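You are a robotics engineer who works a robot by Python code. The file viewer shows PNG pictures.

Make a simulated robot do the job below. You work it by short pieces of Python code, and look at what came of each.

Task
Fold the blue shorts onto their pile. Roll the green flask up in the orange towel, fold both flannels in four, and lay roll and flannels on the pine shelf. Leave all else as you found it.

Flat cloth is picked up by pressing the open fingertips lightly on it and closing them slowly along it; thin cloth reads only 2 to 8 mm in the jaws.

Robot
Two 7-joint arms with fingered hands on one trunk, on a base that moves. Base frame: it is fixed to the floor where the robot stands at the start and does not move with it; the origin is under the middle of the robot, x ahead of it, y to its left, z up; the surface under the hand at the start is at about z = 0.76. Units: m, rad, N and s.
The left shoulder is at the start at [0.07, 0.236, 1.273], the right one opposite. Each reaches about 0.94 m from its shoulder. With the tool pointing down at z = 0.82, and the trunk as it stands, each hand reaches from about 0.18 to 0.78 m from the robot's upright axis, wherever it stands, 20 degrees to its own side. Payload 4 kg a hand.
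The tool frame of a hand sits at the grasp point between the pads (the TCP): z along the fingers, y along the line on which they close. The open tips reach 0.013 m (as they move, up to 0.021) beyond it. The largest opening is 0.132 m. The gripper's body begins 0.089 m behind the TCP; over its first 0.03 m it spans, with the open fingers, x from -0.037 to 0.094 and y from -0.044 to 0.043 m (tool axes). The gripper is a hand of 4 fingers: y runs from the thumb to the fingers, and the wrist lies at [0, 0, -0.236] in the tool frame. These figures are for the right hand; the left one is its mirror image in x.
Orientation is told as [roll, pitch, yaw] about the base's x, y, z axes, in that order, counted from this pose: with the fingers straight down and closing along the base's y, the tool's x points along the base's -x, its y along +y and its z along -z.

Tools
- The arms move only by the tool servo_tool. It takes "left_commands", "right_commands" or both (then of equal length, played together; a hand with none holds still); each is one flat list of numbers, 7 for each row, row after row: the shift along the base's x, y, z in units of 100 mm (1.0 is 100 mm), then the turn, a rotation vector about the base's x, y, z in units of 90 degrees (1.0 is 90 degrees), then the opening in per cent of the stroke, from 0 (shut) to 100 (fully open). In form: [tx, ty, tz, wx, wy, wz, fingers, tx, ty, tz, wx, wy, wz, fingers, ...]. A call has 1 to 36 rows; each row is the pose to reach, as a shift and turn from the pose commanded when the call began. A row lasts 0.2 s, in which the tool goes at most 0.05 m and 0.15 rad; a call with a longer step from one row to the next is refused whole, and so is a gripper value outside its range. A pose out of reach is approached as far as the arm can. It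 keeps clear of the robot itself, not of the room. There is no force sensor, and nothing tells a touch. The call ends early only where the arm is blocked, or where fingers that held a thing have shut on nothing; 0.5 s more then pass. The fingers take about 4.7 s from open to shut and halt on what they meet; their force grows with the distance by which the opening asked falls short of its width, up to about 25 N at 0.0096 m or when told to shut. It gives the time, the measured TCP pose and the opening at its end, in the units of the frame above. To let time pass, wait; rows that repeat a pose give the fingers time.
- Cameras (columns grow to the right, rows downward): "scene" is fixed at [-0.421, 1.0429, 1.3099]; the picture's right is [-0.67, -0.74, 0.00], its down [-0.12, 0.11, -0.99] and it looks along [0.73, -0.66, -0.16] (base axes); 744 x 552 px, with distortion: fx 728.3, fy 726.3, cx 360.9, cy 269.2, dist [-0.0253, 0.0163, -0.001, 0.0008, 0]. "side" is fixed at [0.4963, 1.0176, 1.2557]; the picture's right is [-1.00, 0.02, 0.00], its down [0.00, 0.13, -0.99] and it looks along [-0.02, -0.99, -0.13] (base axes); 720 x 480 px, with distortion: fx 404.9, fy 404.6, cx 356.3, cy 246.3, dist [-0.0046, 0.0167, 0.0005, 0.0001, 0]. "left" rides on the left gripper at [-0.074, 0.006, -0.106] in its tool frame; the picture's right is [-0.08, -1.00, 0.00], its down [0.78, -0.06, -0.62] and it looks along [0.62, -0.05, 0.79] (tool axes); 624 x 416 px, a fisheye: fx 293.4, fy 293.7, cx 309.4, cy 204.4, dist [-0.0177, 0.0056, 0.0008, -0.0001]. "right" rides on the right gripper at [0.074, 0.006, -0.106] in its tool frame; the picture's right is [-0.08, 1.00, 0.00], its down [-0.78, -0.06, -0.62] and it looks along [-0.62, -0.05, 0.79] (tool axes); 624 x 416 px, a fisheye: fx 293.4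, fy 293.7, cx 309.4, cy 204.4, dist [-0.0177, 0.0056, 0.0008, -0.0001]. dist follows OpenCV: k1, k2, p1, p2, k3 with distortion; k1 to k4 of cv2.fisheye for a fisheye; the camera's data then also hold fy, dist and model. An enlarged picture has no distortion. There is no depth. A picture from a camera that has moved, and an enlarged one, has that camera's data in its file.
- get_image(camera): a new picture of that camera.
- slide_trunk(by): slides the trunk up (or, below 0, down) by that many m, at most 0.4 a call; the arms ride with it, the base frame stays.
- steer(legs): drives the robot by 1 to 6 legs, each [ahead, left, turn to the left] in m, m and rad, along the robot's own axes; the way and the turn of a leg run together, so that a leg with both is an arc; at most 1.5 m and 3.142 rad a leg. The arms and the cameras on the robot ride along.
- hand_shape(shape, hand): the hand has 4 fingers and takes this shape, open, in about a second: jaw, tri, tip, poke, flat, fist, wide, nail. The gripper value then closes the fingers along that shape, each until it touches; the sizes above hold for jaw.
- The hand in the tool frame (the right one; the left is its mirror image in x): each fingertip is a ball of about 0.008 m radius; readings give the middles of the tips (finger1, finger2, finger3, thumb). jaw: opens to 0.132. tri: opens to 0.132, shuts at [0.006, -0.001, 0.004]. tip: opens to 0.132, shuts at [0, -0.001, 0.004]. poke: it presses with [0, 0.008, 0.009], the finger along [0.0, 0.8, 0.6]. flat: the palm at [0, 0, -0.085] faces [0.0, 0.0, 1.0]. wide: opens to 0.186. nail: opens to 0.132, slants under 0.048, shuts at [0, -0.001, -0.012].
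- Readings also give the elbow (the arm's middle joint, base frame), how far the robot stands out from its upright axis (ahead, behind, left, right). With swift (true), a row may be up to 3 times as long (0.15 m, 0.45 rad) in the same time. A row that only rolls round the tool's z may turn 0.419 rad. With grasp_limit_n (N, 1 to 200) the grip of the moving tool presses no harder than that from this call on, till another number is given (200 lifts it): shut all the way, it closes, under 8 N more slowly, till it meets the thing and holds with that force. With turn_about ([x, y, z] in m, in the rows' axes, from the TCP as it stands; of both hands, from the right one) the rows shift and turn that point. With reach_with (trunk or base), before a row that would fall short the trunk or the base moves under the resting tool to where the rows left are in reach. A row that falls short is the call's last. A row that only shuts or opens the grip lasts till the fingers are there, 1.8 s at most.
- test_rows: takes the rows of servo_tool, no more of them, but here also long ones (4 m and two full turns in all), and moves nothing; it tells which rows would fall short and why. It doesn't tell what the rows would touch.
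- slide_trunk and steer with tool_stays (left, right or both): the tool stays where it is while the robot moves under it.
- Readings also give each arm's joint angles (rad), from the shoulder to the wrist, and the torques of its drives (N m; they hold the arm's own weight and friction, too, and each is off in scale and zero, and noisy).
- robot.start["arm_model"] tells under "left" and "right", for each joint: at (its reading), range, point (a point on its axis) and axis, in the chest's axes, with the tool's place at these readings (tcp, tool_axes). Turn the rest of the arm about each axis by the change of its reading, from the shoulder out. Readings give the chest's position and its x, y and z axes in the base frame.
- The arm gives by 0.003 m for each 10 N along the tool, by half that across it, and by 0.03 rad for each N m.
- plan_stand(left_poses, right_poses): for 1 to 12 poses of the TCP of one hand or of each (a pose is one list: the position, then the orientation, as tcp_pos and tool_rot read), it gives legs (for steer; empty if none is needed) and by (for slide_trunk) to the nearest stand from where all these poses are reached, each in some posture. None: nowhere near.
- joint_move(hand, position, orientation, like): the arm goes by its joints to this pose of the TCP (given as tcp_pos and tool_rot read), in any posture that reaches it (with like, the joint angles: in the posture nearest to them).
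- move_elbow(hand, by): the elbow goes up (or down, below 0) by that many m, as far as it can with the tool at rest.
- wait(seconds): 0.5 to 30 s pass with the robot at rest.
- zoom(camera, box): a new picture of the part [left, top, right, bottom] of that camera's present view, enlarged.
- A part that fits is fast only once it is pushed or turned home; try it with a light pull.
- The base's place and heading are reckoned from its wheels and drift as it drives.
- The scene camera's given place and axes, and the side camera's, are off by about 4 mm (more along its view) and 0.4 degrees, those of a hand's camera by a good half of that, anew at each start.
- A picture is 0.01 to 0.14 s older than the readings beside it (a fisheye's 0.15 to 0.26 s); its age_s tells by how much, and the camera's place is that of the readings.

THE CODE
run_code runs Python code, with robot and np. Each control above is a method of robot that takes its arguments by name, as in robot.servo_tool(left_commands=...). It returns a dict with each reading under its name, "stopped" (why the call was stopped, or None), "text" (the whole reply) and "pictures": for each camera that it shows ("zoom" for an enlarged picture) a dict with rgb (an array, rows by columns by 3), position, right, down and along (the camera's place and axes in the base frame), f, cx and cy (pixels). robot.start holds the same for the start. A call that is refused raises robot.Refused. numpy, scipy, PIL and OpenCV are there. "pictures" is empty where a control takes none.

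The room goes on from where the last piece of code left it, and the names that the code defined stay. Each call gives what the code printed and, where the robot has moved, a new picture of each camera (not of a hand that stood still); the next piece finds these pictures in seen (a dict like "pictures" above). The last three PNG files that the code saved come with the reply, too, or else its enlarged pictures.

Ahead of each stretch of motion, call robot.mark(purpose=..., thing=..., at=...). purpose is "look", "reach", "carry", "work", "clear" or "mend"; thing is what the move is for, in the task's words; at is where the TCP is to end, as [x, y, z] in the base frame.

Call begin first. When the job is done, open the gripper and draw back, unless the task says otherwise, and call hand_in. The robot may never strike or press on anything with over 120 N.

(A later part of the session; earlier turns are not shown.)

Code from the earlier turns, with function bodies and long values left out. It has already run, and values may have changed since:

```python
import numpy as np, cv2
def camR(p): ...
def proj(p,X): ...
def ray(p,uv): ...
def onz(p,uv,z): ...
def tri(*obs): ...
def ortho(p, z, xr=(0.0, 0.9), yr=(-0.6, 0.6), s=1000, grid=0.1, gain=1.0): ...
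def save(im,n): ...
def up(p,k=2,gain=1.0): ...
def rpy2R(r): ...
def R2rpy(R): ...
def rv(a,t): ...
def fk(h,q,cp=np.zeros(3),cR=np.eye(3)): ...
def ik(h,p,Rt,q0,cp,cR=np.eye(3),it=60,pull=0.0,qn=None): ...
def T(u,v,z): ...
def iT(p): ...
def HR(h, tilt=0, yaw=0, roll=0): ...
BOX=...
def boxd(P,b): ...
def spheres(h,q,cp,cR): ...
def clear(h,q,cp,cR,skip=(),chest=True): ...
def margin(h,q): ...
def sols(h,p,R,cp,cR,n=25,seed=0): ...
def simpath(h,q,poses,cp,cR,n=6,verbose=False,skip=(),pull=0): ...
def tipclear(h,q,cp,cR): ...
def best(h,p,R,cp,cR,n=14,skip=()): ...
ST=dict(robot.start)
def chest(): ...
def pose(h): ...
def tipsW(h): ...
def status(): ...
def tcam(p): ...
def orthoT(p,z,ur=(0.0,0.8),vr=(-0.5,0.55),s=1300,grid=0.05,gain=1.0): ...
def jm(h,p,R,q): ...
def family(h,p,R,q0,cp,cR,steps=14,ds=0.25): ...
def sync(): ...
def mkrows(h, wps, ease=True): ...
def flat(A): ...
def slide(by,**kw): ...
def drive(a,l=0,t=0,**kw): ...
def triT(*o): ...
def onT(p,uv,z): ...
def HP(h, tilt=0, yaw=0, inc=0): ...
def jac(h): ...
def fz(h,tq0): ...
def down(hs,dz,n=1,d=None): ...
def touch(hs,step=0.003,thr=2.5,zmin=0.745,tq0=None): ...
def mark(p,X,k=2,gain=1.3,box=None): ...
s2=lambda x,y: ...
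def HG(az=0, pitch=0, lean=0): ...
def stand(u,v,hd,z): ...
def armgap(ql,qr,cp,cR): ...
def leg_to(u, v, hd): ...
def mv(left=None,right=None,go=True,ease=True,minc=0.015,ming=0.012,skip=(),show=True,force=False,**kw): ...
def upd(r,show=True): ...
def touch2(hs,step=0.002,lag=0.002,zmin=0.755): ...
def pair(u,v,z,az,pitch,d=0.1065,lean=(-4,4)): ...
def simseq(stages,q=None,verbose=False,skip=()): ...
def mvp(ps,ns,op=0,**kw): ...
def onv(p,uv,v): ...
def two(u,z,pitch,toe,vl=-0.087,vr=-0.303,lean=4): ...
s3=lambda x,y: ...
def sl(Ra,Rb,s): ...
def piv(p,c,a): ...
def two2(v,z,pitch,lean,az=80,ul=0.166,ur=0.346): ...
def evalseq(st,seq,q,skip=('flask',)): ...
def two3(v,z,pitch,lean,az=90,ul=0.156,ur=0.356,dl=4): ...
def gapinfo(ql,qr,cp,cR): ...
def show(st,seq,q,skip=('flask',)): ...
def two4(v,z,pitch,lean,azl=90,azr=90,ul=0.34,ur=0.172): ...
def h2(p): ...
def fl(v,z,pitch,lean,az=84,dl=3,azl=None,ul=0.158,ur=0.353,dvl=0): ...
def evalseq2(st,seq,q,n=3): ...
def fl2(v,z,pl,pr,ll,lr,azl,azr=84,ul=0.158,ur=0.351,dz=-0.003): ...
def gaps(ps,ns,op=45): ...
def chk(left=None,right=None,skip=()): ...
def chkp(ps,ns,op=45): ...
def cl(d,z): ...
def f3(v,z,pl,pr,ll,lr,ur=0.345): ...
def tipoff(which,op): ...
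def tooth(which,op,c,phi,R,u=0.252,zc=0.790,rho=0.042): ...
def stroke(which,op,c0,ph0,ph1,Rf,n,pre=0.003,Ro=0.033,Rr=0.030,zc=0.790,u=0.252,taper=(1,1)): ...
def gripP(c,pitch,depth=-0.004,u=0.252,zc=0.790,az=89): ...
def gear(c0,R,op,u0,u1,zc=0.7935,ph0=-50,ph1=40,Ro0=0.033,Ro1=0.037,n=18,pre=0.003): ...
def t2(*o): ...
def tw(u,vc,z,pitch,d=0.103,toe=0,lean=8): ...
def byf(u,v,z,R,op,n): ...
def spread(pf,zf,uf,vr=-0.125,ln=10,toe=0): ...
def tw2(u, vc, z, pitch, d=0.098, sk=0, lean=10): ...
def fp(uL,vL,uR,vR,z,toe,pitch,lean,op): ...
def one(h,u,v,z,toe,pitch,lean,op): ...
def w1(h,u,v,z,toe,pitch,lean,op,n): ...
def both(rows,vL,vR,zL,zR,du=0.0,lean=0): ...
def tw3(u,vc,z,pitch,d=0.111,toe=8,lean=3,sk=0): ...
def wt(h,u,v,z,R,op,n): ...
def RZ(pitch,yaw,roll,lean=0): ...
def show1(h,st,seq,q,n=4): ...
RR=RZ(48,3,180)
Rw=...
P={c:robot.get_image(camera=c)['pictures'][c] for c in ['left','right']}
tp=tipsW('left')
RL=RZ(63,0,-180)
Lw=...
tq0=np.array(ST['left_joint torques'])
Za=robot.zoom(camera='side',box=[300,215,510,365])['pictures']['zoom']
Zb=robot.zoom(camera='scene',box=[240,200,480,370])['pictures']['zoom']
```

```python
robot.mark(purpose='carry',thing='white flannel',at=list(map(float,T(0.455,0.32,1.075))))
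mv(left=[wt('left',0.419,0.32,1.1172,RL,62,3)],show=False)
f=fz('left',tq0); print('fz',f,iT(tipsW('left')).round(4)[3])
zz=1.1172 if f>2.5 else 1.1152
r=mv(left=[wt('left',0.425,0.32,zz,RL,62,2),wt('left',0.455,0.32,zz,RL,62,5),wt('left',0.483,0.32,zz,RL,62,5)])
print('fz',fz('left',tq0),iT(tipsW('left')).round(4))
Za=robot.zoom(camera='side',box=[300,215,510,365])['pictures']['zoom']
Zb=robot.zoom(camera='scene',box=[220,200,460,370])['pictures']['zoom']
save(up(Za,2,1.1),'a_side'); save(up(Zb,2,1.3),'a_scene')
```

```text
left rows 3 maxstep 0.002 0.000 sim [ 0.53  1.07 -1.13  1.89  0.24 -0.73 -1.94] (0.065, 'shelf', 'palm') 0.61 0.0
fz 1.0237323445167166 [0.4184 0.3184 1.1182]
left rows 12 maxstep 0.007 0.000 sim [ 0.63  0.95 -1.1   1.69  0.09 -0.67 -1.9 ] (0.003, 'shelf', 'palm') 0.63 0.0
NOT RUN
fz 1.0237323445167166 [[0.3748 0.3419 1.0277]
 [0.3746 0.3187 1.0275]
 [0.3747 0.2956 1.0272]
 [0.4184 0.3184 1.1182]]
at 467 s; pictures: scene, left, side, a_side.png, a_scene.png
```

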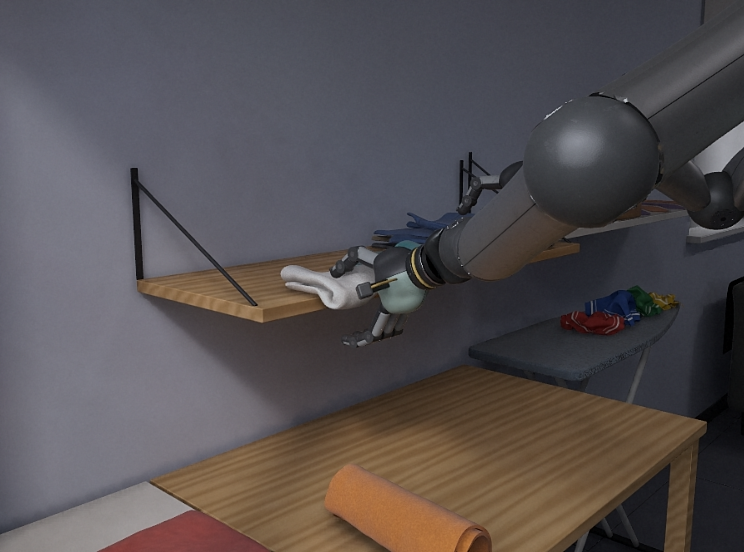

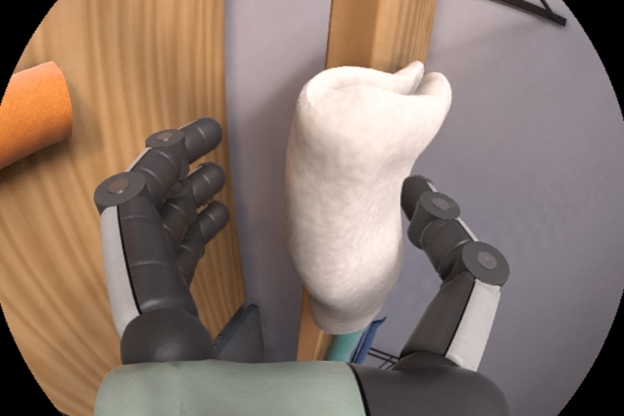

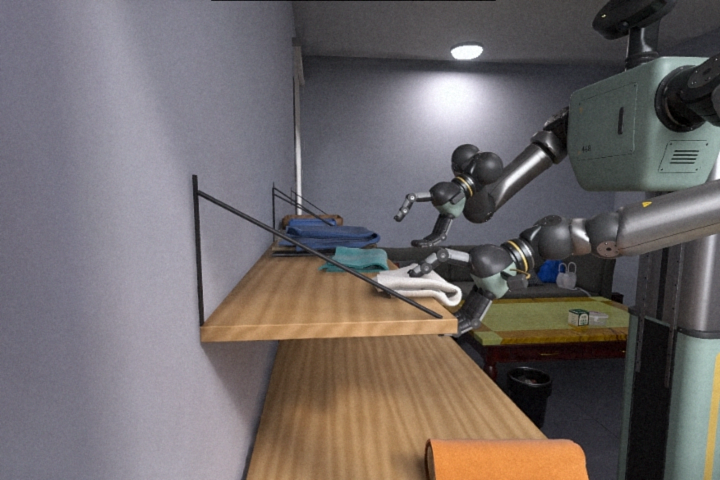

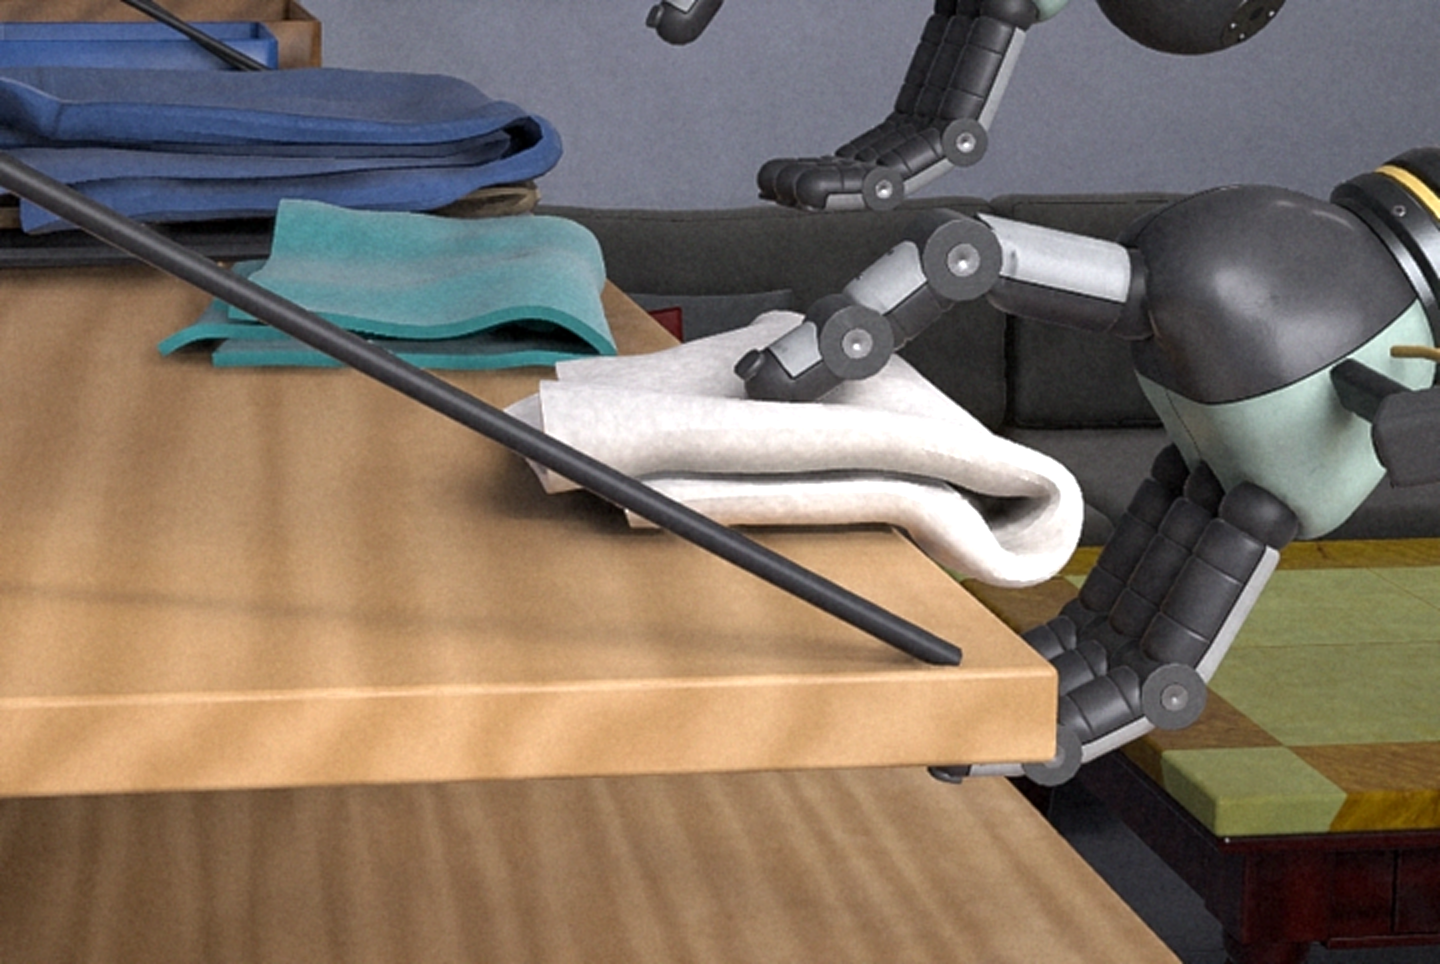

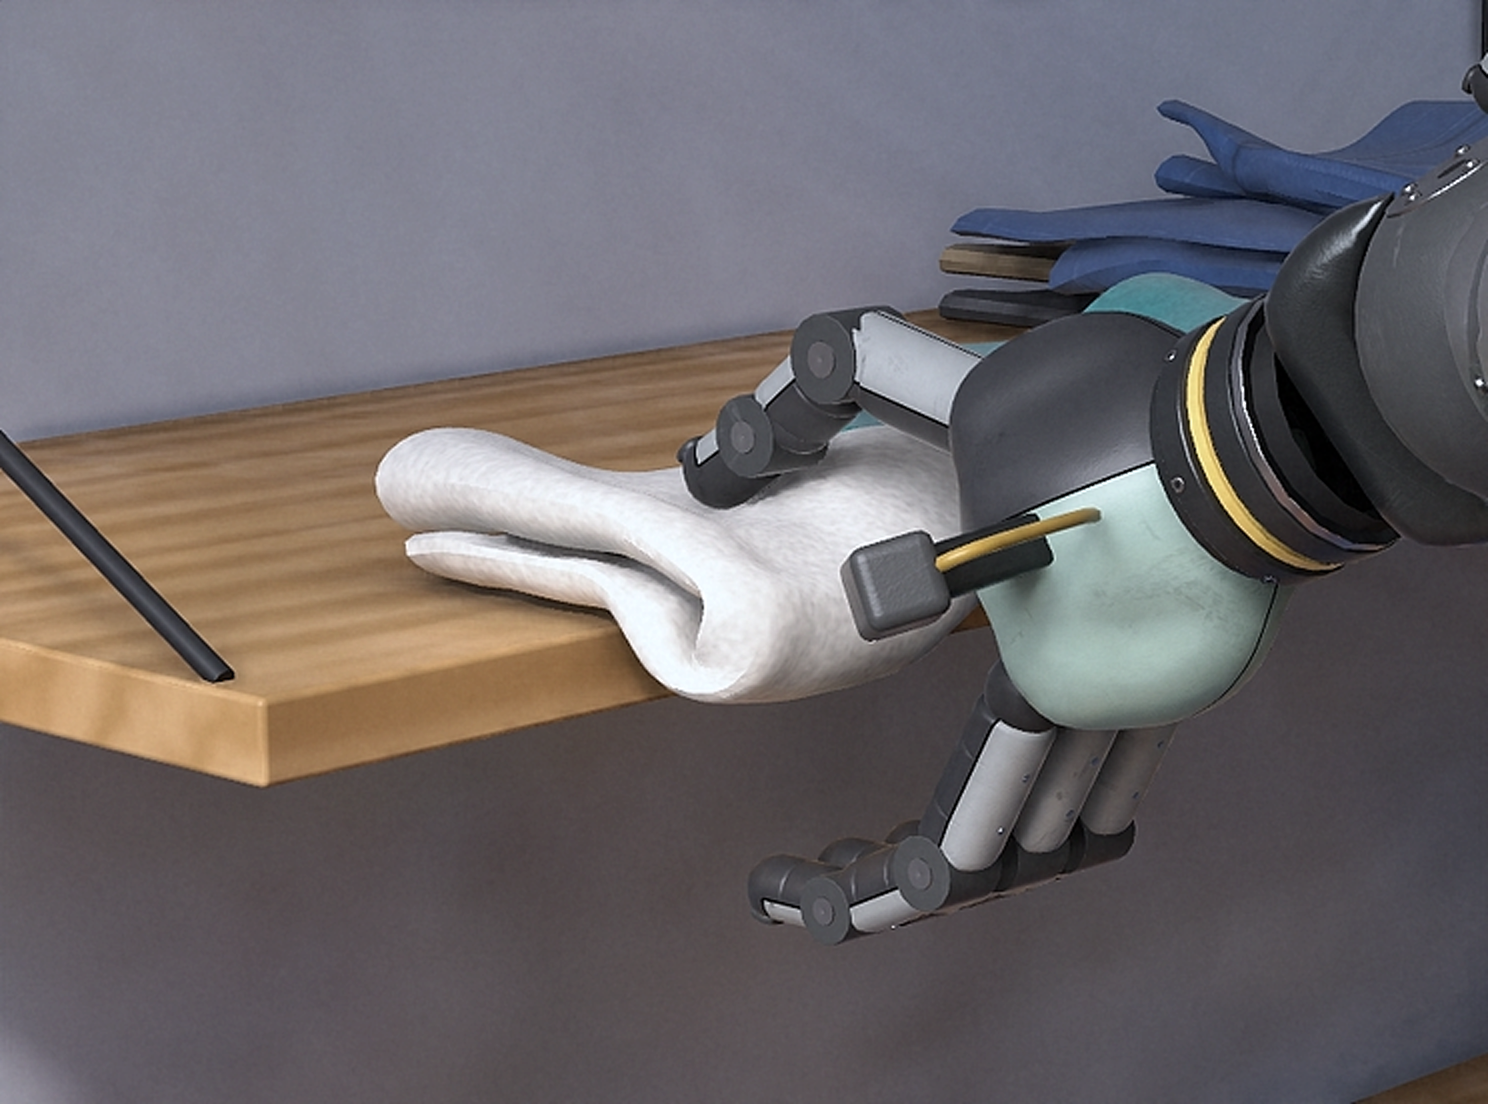

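```python
import inspect
status()
z1=robot.zoom(camera='side',box=[300,215,510,365])
z2=robot.zoom(camera='scene',box=[220,200,460,370])
```

```text
t 466.6 base [-0.2525, -0.0111, 0.082] chest(T) [-0.251  0.014  1.455]
left T [0.3924 0.3187 1.0733] open 0.081 q [ 0.53  1.07 -1.14  1.9   0.25 -0.73 -1.95] (0.066, 'shelf', 'palm') tq [18.36, 9.53, 5.69, 2.76, 1.16, 0.31, 0.01]
right T [0.3634 0.0402 1.1718] open 0.0575 q [ 0.76  0.18 -0.86  1.84 -1.17 -1.52 -1.11] (0.144, 'shelf', 'palm') tq [14.74, -3.07, 5.45, 3.66, 0.92, -0.51, -0.06]
at 467 s; pictures: 727_zoom.png, 728_zoom.png
```

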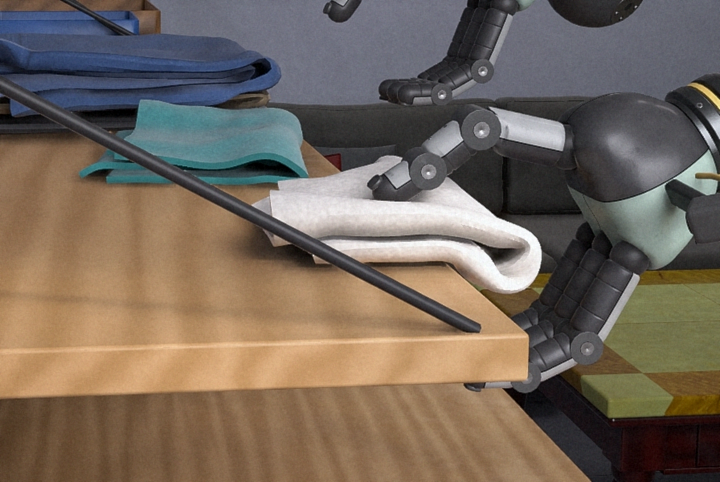

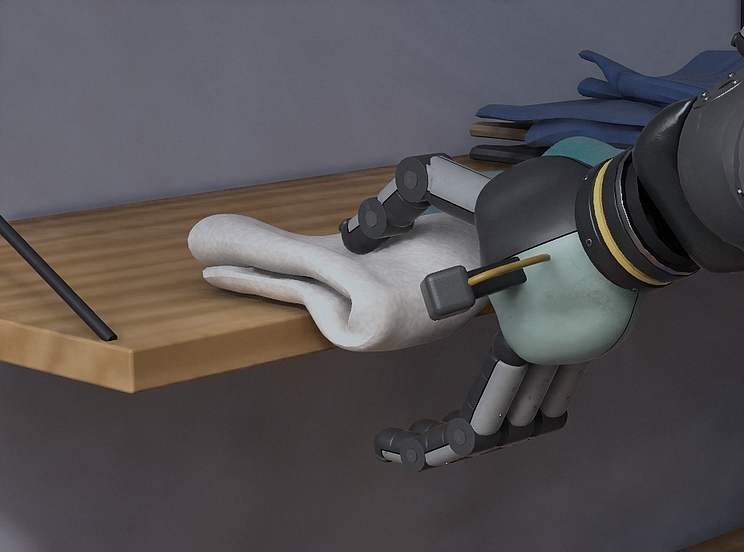

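```python
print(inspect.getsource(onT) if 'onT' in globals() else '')
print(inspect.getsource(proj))
pz=z1['pictures']['zoom']
for nm,p in [('edge top',T(0.406,0.33,1.101)),('edge bot',T(0.406,0.33,1.071)),('edge top -6',T(0.346,0.33,1.101)),('edge bot -6',T(0.346,0.33,1.071)),('corner',T(0.406,0.489,1.101)),('thumb',T(0.416,0.328,1.122))]:
    print(nm,np.round(proj(pz,p)))
print(BOX)
print(fz('left',tq0))
```

```text
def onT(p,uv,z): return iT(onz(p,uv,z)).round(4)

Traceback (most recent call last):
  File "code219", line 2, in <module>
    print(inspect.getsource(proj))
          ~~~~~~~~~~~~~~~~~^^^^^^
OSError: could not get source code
at 467 s; pictures: none, as the robot has not moved
```

```python
pz=z1['pictures']['zoom']
for nm,p in [('edge top',T(0.406,0.33,1.101)),('edge bot',T(0.406,0.33,1.071)),('edge top -6',T(0.346,0.33,1.101)),('edge bot -6',T(0.346,0.33,1.071)),('corner',T(0.406,0.489,1.101)),('thumb',T(0.416,0.328,1.122))]:
    print(nm,np.round(proj(pz,p)))
print(BOX)
print(fz('left',tq0))
```

```text
edge top [410. 238.]
edge bot [409. 294.]
edge top -6 [523. 235.]
edge bot -6 [521. 291.]
corner [513. 330.]
thumb [391. 198.]
{'shelf': ([0.4, -0.41, 1.067], [0.75, 0.485, 1.102]), 'shelf2': ([0.45, -1.3, 1.075], [0.75, -0.42, 1.17]), 'table': ([0.11, -0.425, 0.7], [0.75, 0.485, 0.755]), 'counter': ([-0.45, 0.485, 0], [0.75, 1.1, 0.762]), 'wall': ([0.72, -2, 0], [1.5, 2, 3]), 'iron': ([0.38, -1.5, 0.765], [0.72, -0.425, 0.802]), 'rodL': ([0.41, 0.465, 1.1], [0.72, 0.48, 1.2]), 'rodL2': ([0.56, 0.465, 1.1], [0.72, 0.48, 1.29]), 'rodR': ([0.41, -0.41, 1.1], [0.72, -0.395, 1.2]), 'rodR2': ([0.56, -0.41, 1.1], [0.72, -0.395, 1.29])}
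1.0237323445167166
at 467 s; pictures: none, as the robot has not moved
```

```python
robot.mark(purpose='carry',thing='white flannel',at=list(wt('left',0.478,0.32,1.1135,RL,62,5)[0]))
r=mv(left=[wt('left',0.422,0.319,1.1135,RL,62,2),wt('left',0.450,0.32,1.1135,RL,62,4),wt('left',0.478,0.32,1.1135,RL,62,4)],minc=-0.003)
print(fz('left',tq0))
z1=robot.zoom(camera='side',box=[300,215,510,365])
z2=robot.zoom(camera='scene',box=[220,200,460,370])
```

```text
left rows 10 maxstep 0.009 0.000 sim [ 0.62  0.95 -1.1   1.7   0.11 -0.67 -1.9 ] (0.007, 'shelf', 'palm') 0.63 0.0
t 468.9 base [-0.2525, -0.0111, 0.082] chest(T) [-0.251  0.014  1.454]
left T [0.4514 0.3187 1.0697] open 0.0815 q [ 0.64  0.96 -1.13  1.71  0.12 -0.67 -1.9 ] (0.009, 'shelf', 'palm') tq [21.71, 8.72, 5.94, 2.62, 1.06, 0.27, -0.01]
right T [0.3635 0.0401 1.1718] open 0.0575 q [ 0.76  0.18 -0.86  1.84 -1.17 -1.52 -1.12] (0.143, 'shelf', 'palm') tq [14.2, -3.64, 5.51, 3.83, 0.86, -0.59, -0.05]
0.8817344340919095
at 469 s; pictures: scene, left, side, 731_zoom.png, 732_zoom.png
```

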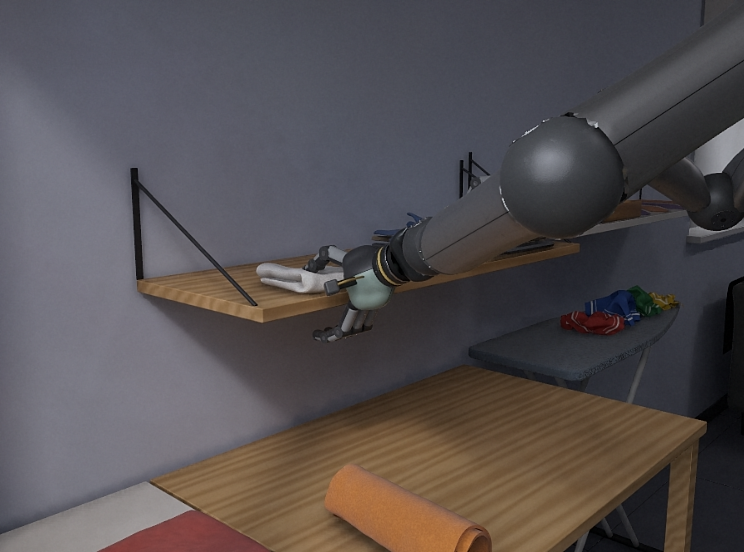

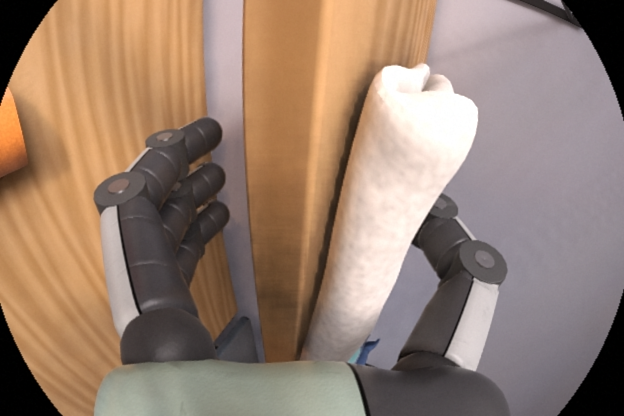

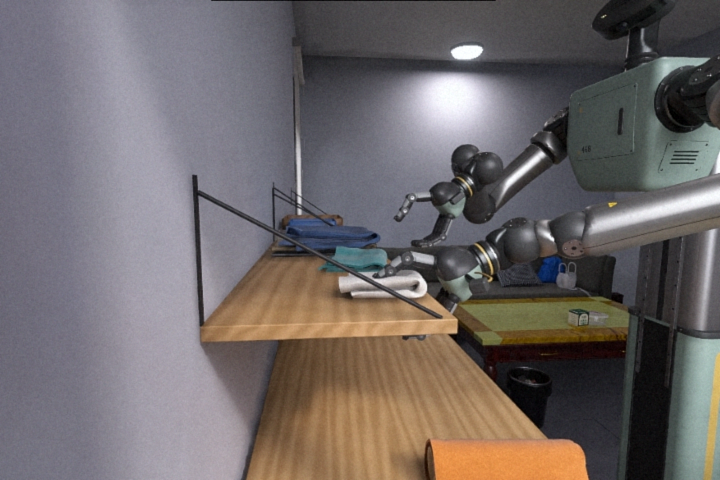

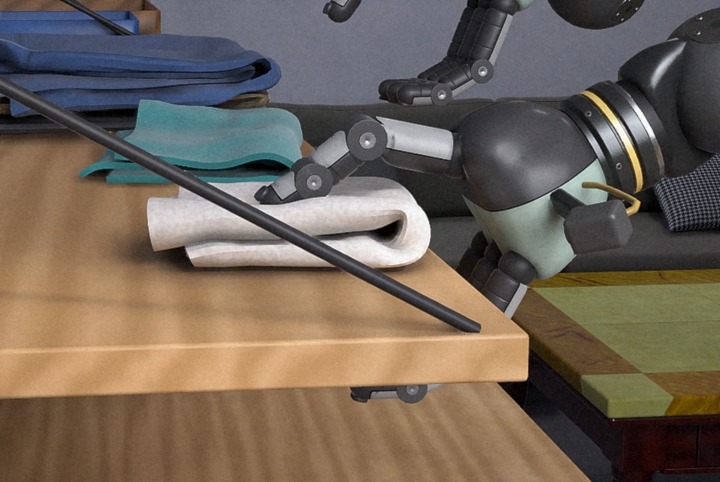

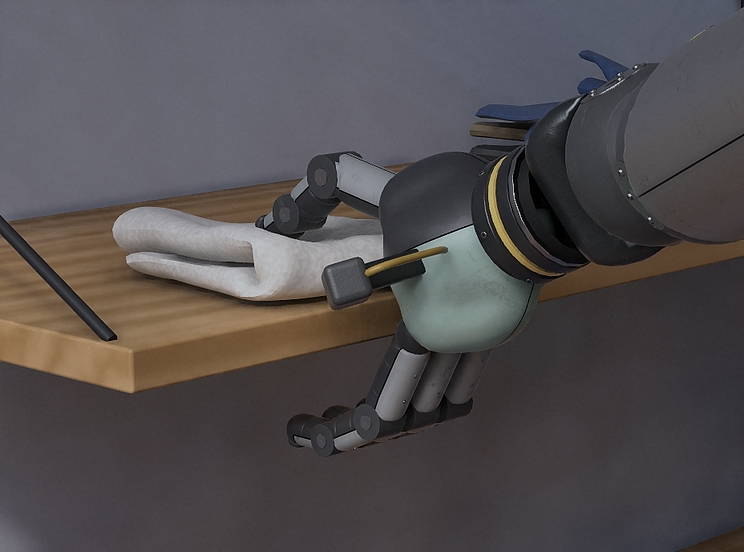

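```python
def onV(pic,uv,v):
    a=iT(onz(pic,uv,0.0)); c=iT(np.array(pic['position']))
    # ray via two z planes
    b=iT(onz(pic,uv,1.0)); d=b-a; return (a+d*(v-a[1])/d[1]).round(4)
ps=seen['side']; pc=seen['scene']
print('back corner',onV(ps,(202,327),0.489),'front',onV(ps,(457,319),0.489))
print('scene back',onT(pc,(137,280),1.101),'front',onT(pc,(262,309),1.101))
za=robot.zoom(camera='scene',box=[300,420,520,552]); zb=robot.zoom(camera='side',box=[400,380,620,480])
Rg=HG(-96,0,0)
print(chk(left=[(T(0.445,0.319,1.073),RL,85,3),(T(0.33,0.32,1.065),RZ(55,0,-180),100,5),(T(0.27,0.33,0.97),RZ(22,35,-180),100,7),(T(0.26,0.335,0.88),Rg,100,8)],
          right=[(T(0.20,-0.14,1.17),RZ(45,0,178),100,16)]))
print(np.round(RZ(0,84,-180)-Rg,3))
```

```text
back corner [0.7149 0.489  1.0991] front [0.4005 0.489  1.0991]
scene back [0.7289 0.4719 1.101 ] front [0.4089 0.4722 1.101 ]
(['right hand would fall short: row 14, 15, 16, 17, 18, 19, 20, 21, 22, 23 (row 14: joint 4, 5 at its end (1 is a'], (0.008, 'shelf', 'palm'), 0.212)
[[0. 0. 0.]
 [0. 0. 0.]
 [0. 0. 0.]]
at 469 s; pictures: scene, side, 734_zoom.png, 735_zoom.png
```

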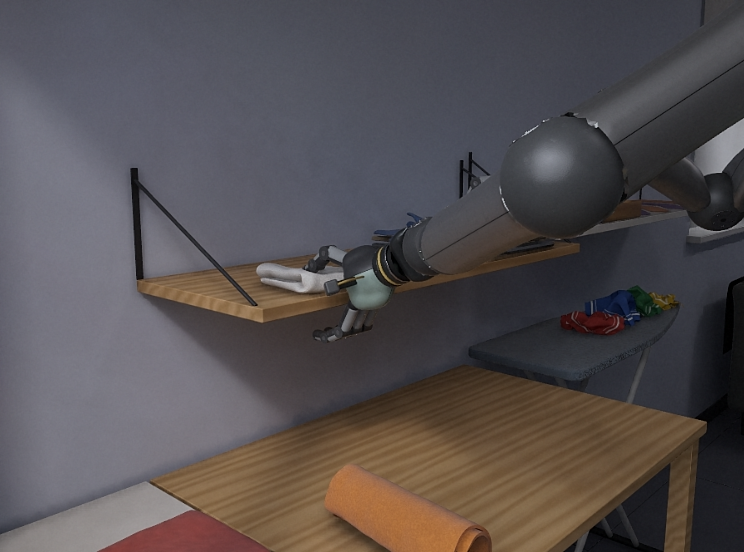

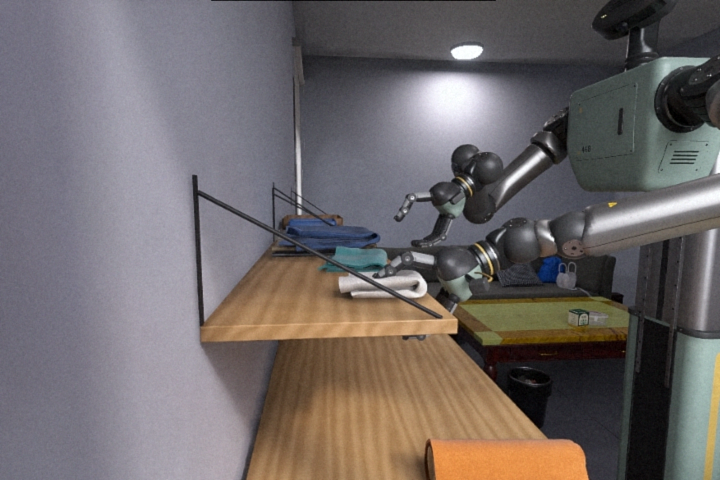

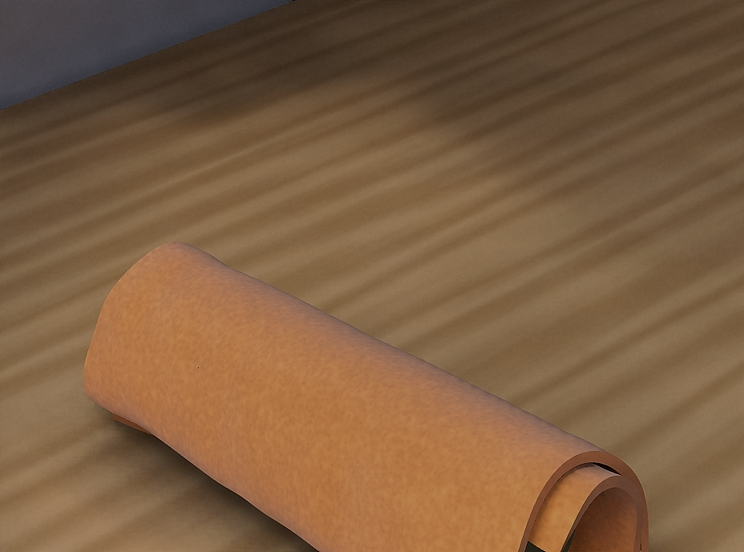

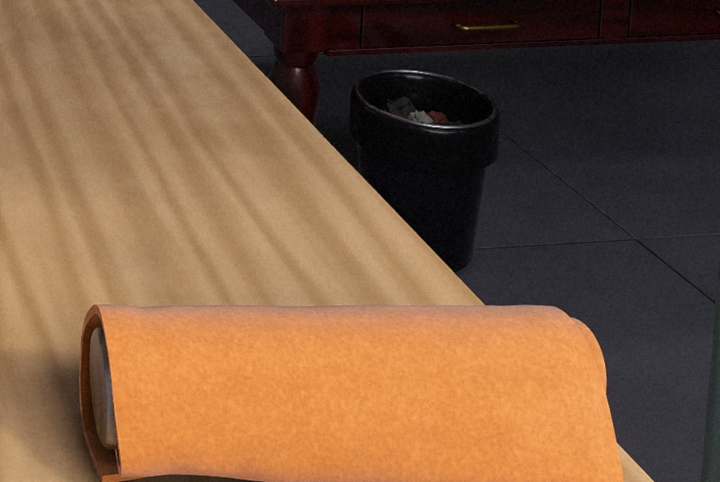

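```python
L1=[(T(0.445,0.319,1.073),RL,85,3),(T(0.33,0.32,1.065),RZ(55,0,-180),100,5),(T(0.275,0.33,0.98),RZ(25,35,-180),100,7),(T(0.265,0.335,0.88),Rg,100,8)]
for p,R in [((0.24,-0.1,1.15),RZ(40,5,178)),((0.22,-0.15,1.12),RZ(30,15,178)),((0.22,-0.15,1.15),RZ(25,30,178)),((0.24,-0.05,1.17),RZ(35,15,178))]:
    print(p,chk(left=L1,right=[(T(*p),R,100,16)]))
```

```text
(0.24, -0.1, 1.15) ([], (0.008, 'shelf', 'palm'), 0.211)
(0.22, -0.15, 1.12) (['right hand would fall short: row 13, 14, 15, 16, 17, 18, 19, 20, 21, 22, 23 (row 13: the arm would meet the ro'], (0.008, 'shelf', 'palm'), 0.212)
(0.22, -0.15, 1.15) (['right hand would fall short: row 9, 10, 11, 12, 13, 14, 15, 16, 17, 18, 19, 20, 21, 22, 23 (row 9: the arm wou'], (0.008, 'shelf', 'palm'), 0.212)
(0.24, -0.05, 1.17) ([], (0.008, 'shelf', 'palm'), 0.211)
at 469 s; pictures: scene, side
```

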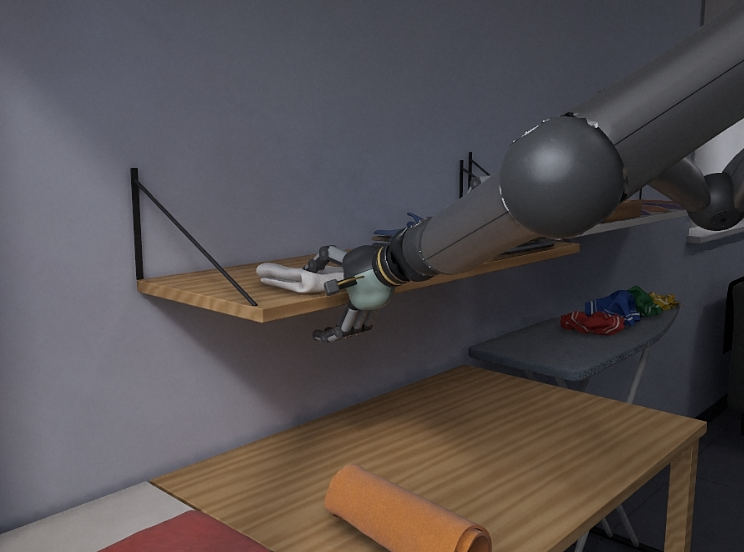

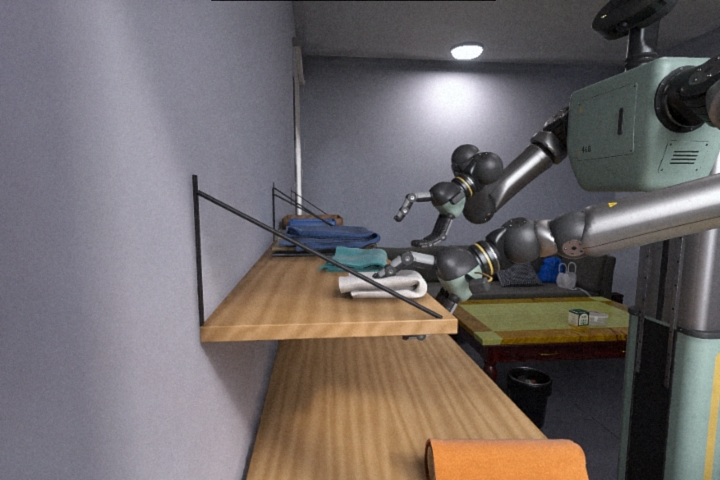

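```python
robot.mark(purpose='clear',thing='white flannel',at=list(T(0.33,0.32,1.088)))
r=mv(left=[(T(0.447,0.319,1.086),RL,84,5),(T(0.335,0.32,1.088),RZ(58,0,-180),100,5)],right=[(T(0.24,-0.1,1.15),RZ(40,5,178),44,10)],minc=0.0,show=False)
robot.mark(purpose='reach',thing='orange towel roll with the green flask',at=list(T(0.265,0.335,0.785)))
r=mv(left=[(T(0.275,0.33,0.99),RZ(28,38,-180),100,8),(T(0.265,0.335,0.875),Rg,100,9)])
```

```text
left rows 10 maxstep 0.033 0.026 sim [ 0.51  1.22 -1.13  2.1   0.13 -0.83 -1.82] (0.008, 'shelf', 'palm') 0.41 0.0
right rows 10 maxstep 0.028 0.031 sim [-0.01 -0.33  0.03  2.36 -1.19 -1.76 -2.22] (0.037, 'chest', 'fore') 0.08 0.0
left rows 17 maxstep 0.019 0.139 sim [ 0.78  0.72 -1.07  1.23 -1.28 -0.5   0.18] (0.092, 'shelf', 'wrist') 0.0 0.0
t 475.8 base [-0.2525, -0.0111, 0.082] chest(T) [-0.252  0.013  1.454]
left T [0.265  0.3342 0.8751] open 0.132 q [ 0.92  0.76 -1.34  1.27 -1.2  -0.36  0.28] (0.093, 'shelf', 'wrist') tq [26.22, 4.94, 5.1, 1.46, 0.05, 0.17, 0.03]
right T [ 0.2389 -0.1003  1.1504] open 0.0575 q [-0.02 -0.09 -0.14  2.39 -0.83 -1.72 -2.31] (0.044, 'chest', 'fore') tq [6.28, -3.22, -0.14, 4.61, 0.5, 0.6, -0.05]
at 476 s; pictures: scene, right, left, side
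```

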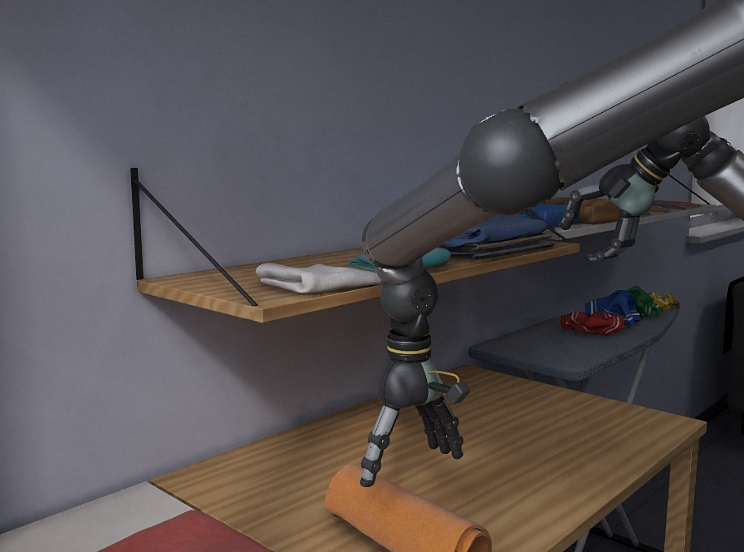

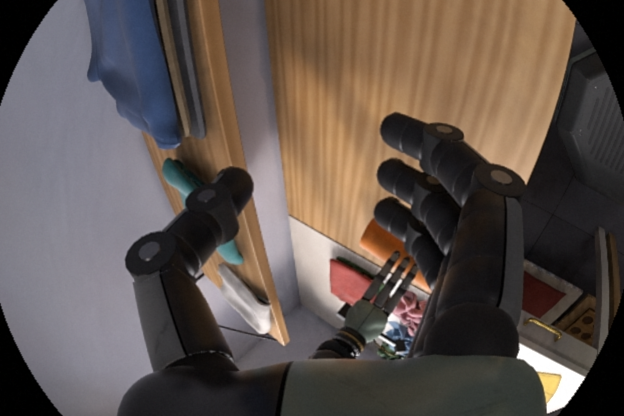

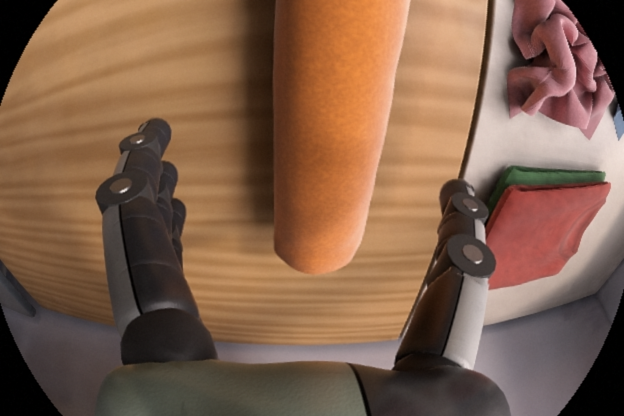

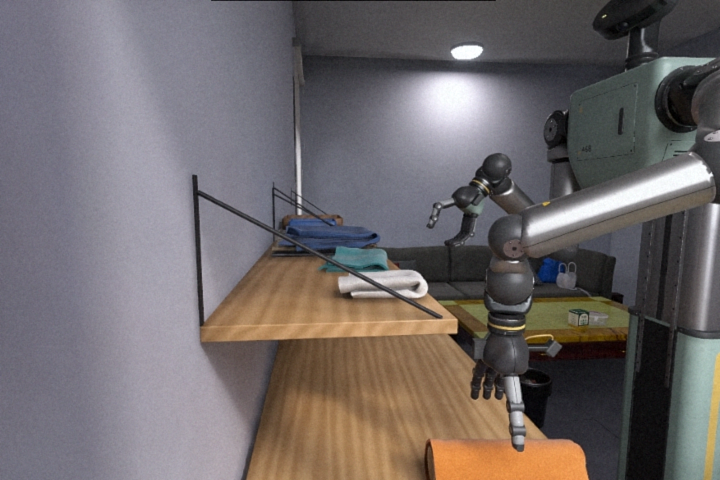

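```python
pl=seen['left']
for uv in [(276,10),(408,10),(274,100),(392,100),(274,180),(376,180),(275,240),(363,240)]:
    print(uv,onT(pl,uv,0.796))
z1=robot.zoom(camera='side',box=[300,215,510,365])
z2=robot.zoom(camera='scene',box=[220,200,460,370])
```

```text
(276, 10) [0.1887 0.3163 0.796 ]
(408, 10) [0.1868 0.3958 0.796 ]
(274, 100) [0.2478 0.3114 0.796 ]
(392, 100) [0.2482 0.3891 0.796 ]
(274, 180) [0.3102 0.3061 0.796 ]
(376, 180) [0.3119 0.3835 0.796 ]
(275, 240) [0.3734 0.3005 0.796 ]
(363, 240) [0.3757 0.379  0.796 ]
at 476 s; pictures: 748_zoom.png, 749_zoom.png
```

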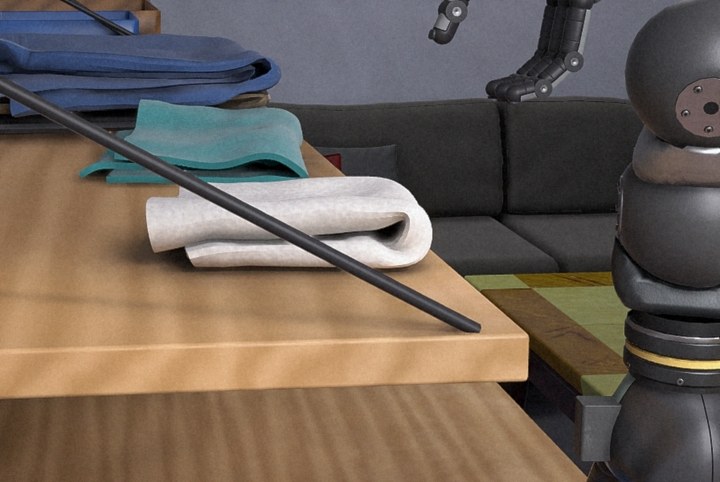

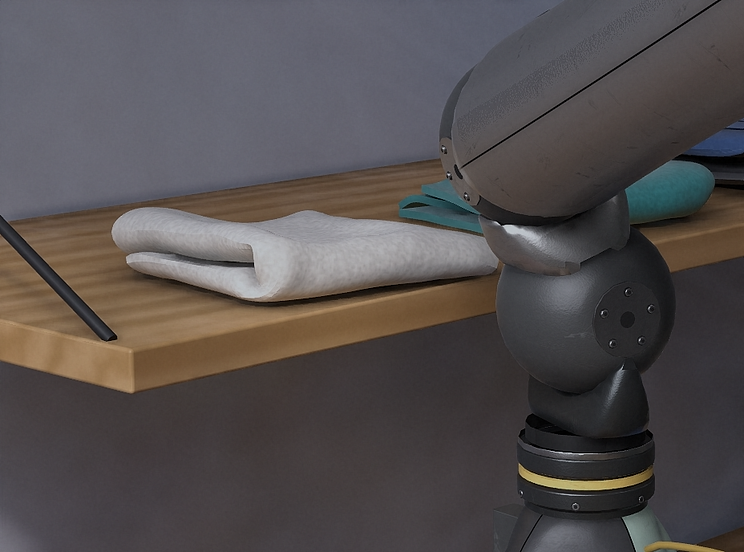

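```python
Rg=HG(-95,0,0)
robot.mark(purpose='reach',thing='orange towel roll with the green flask',at=list(T(0.268,0.3485,0.785)))
r=mv(left=[(T(0.267,0.347,0.835),Rg,92,3),(T(0.268,0.3485,0.785),Rg,78,4),(T(0.268,0.3485,0.785),Rg,35,2)],minc=0.005,grasp_limit_n=15)
print(r['text'][:600])
za=robot.zoom(camera='scene',box=[280,400,520,552]); zb=robot.zoom(camera='side',box=[400,360,620,480])
```

```text
left rows 9 maxstep 0.017 0.008 sim [ 0.84  0.61 -1.41  0.91 -0.98 -0.28  0.08] (0.083, 'shelf', 'wrist') 0.3 0.0
t 479.9 base [-0.2525, -0.0111, 0.082] chest(T) [-0.252  0.013  1.454]
left T [0.2676 0.3479 0.7854] open 0.0602 q [ 0.84  0.61 -1.4   0.93 -0.99 -0.3   0.08] (0.084, 'shelf', 'wrist') tq [27.94, 5.88, 3.81, 0.68, 0.07, -0.01, -0.06]
right T [ 0.2391 -0.1006  1.1503] open 0.0575 q [-0.02 -0.09 -0.14  2.39 -0.83 -1.72 -2.31] (0.044, 'chest', 'fore') tq [6.4, -3.44, -0.23, 4.79, 0.49, 0.54, -0.06]
time: 479.9
left_tcp_pos: [0.2382, 0.3687, 0.7854]
left_tool_rot: [-0.002, -0.002, 3.133]
left_opening: 0.0602
left_shape: jaw
left_fingertips: [[-0.0237, 0.0351, 0.005], [-0.0003, 0.0366, 0.0065], [0.0226, 0.0371, 0.0049], [0.0006, -0.0418, 0.0032]]
left_joint angles: [0.838, 0.613, -1.396, 0.927, -0.986, -0.295, 0.077]
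left_joint torques: [27.94, 5.88, 3.81, 0.68, 0.07, -0.01, -0.06]
left_elbow: [0.006, 0.424, 1.2561]
right_tcp_pos: [0.2465, -0.0807, 1.1503]
right_tool_rot: [-0.7, -0.021, 1.714]
right_opening: 0.0575
right_shape: jaw
right_fingertips: [[0.0233, 0.0372, 0.0041], [-0.0002, 0.0
at 480 s; pictures: scene, left, side, 752_zoom.png, 753_zoom.png
```

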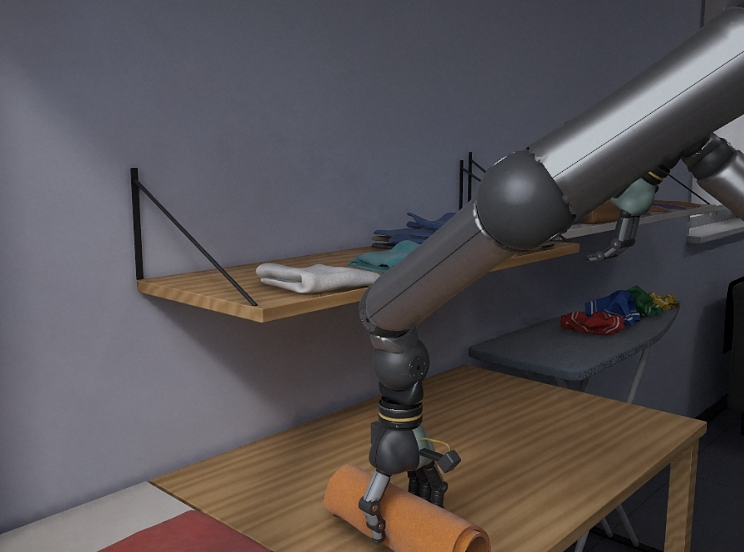

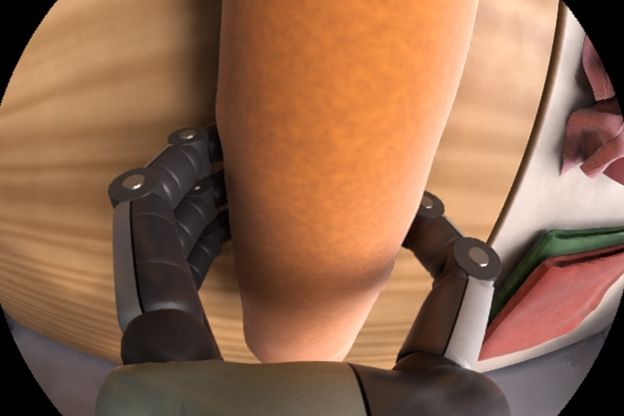

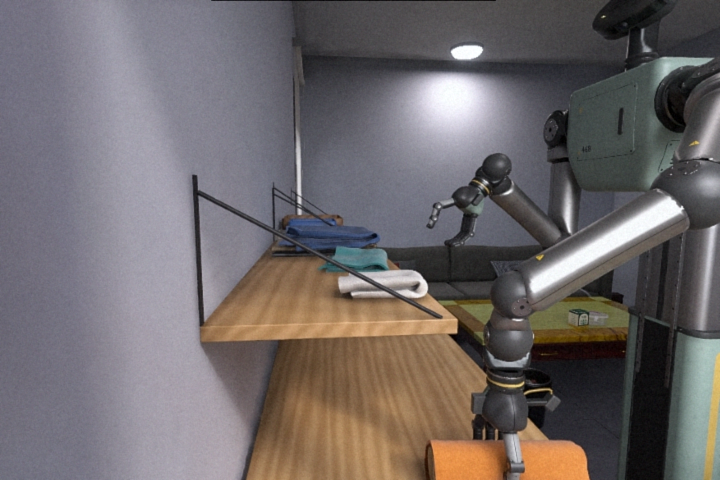

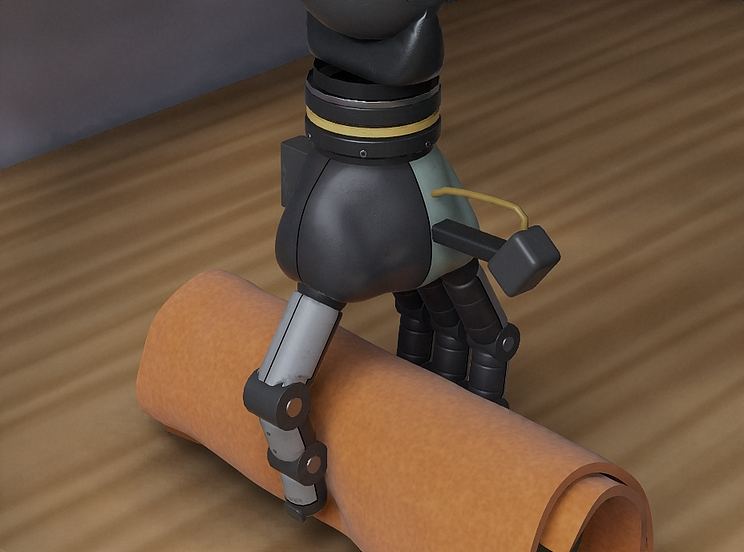

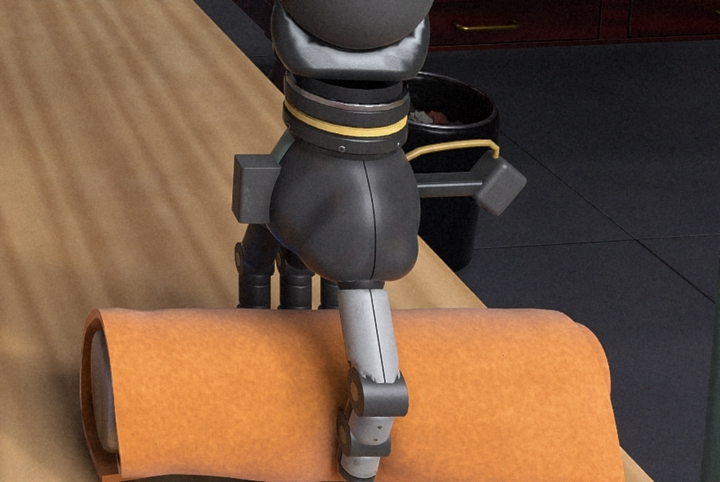

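```python
tq0=np.array(ST['left_joint torques'])
robot.mark(purpose='carry',thing='orange towel roll with the green flask',at=list(T(0.622,0.21,1.13)))
r=mv(left=[(T(0.266,0.347,0.83),Rg,35,4),(T(0.245,0.325,0.915),RZ(8,65,-180),35,6)],minc=0.005)
print(fz('left',tq0))
za=robot.zoom(camera='scene',box=[280,330,560,540]); zb=robot.zoom(camera='side',box=[400,300,640,460])
```

```text
left rows 10 maxstep 0.020 0.090 sim [ 0.97  0.8  -1.4   1.53 -1.3  -0.53  0.21] (0.083, 'shelf', 'wrist') 0.17 0.0
t 482.6 base [-0.2525, -0.0111, 0.082] chest(T) [-0.252  0.013  1.455]
left T [0.245  0.325  0.9153] open 0.0599 q [ 0.98  0.81 -1.41  1.54 -1.3  -0.53  0.22] (0.123, 'shelf', 'palm') tq [27.64, 4.16, 5.58, 1.63, 0.06, -0.05, -0.04]
right T [ 0.2391 -0.1003  1.1502] open 0.0575 q [-0.02 -0.09 -0.14  2.39 -0.83 -1.72 -2.3 ] (0.045, 'chest', 'fore') tq [6.12, -3.96, -0.14, 4.95, 0.52, 0.54, -0.08]
-3.6573555439146213
at 483 s; pictures: scene, left, side, 757_zoom.png, 758_zoom.png
```

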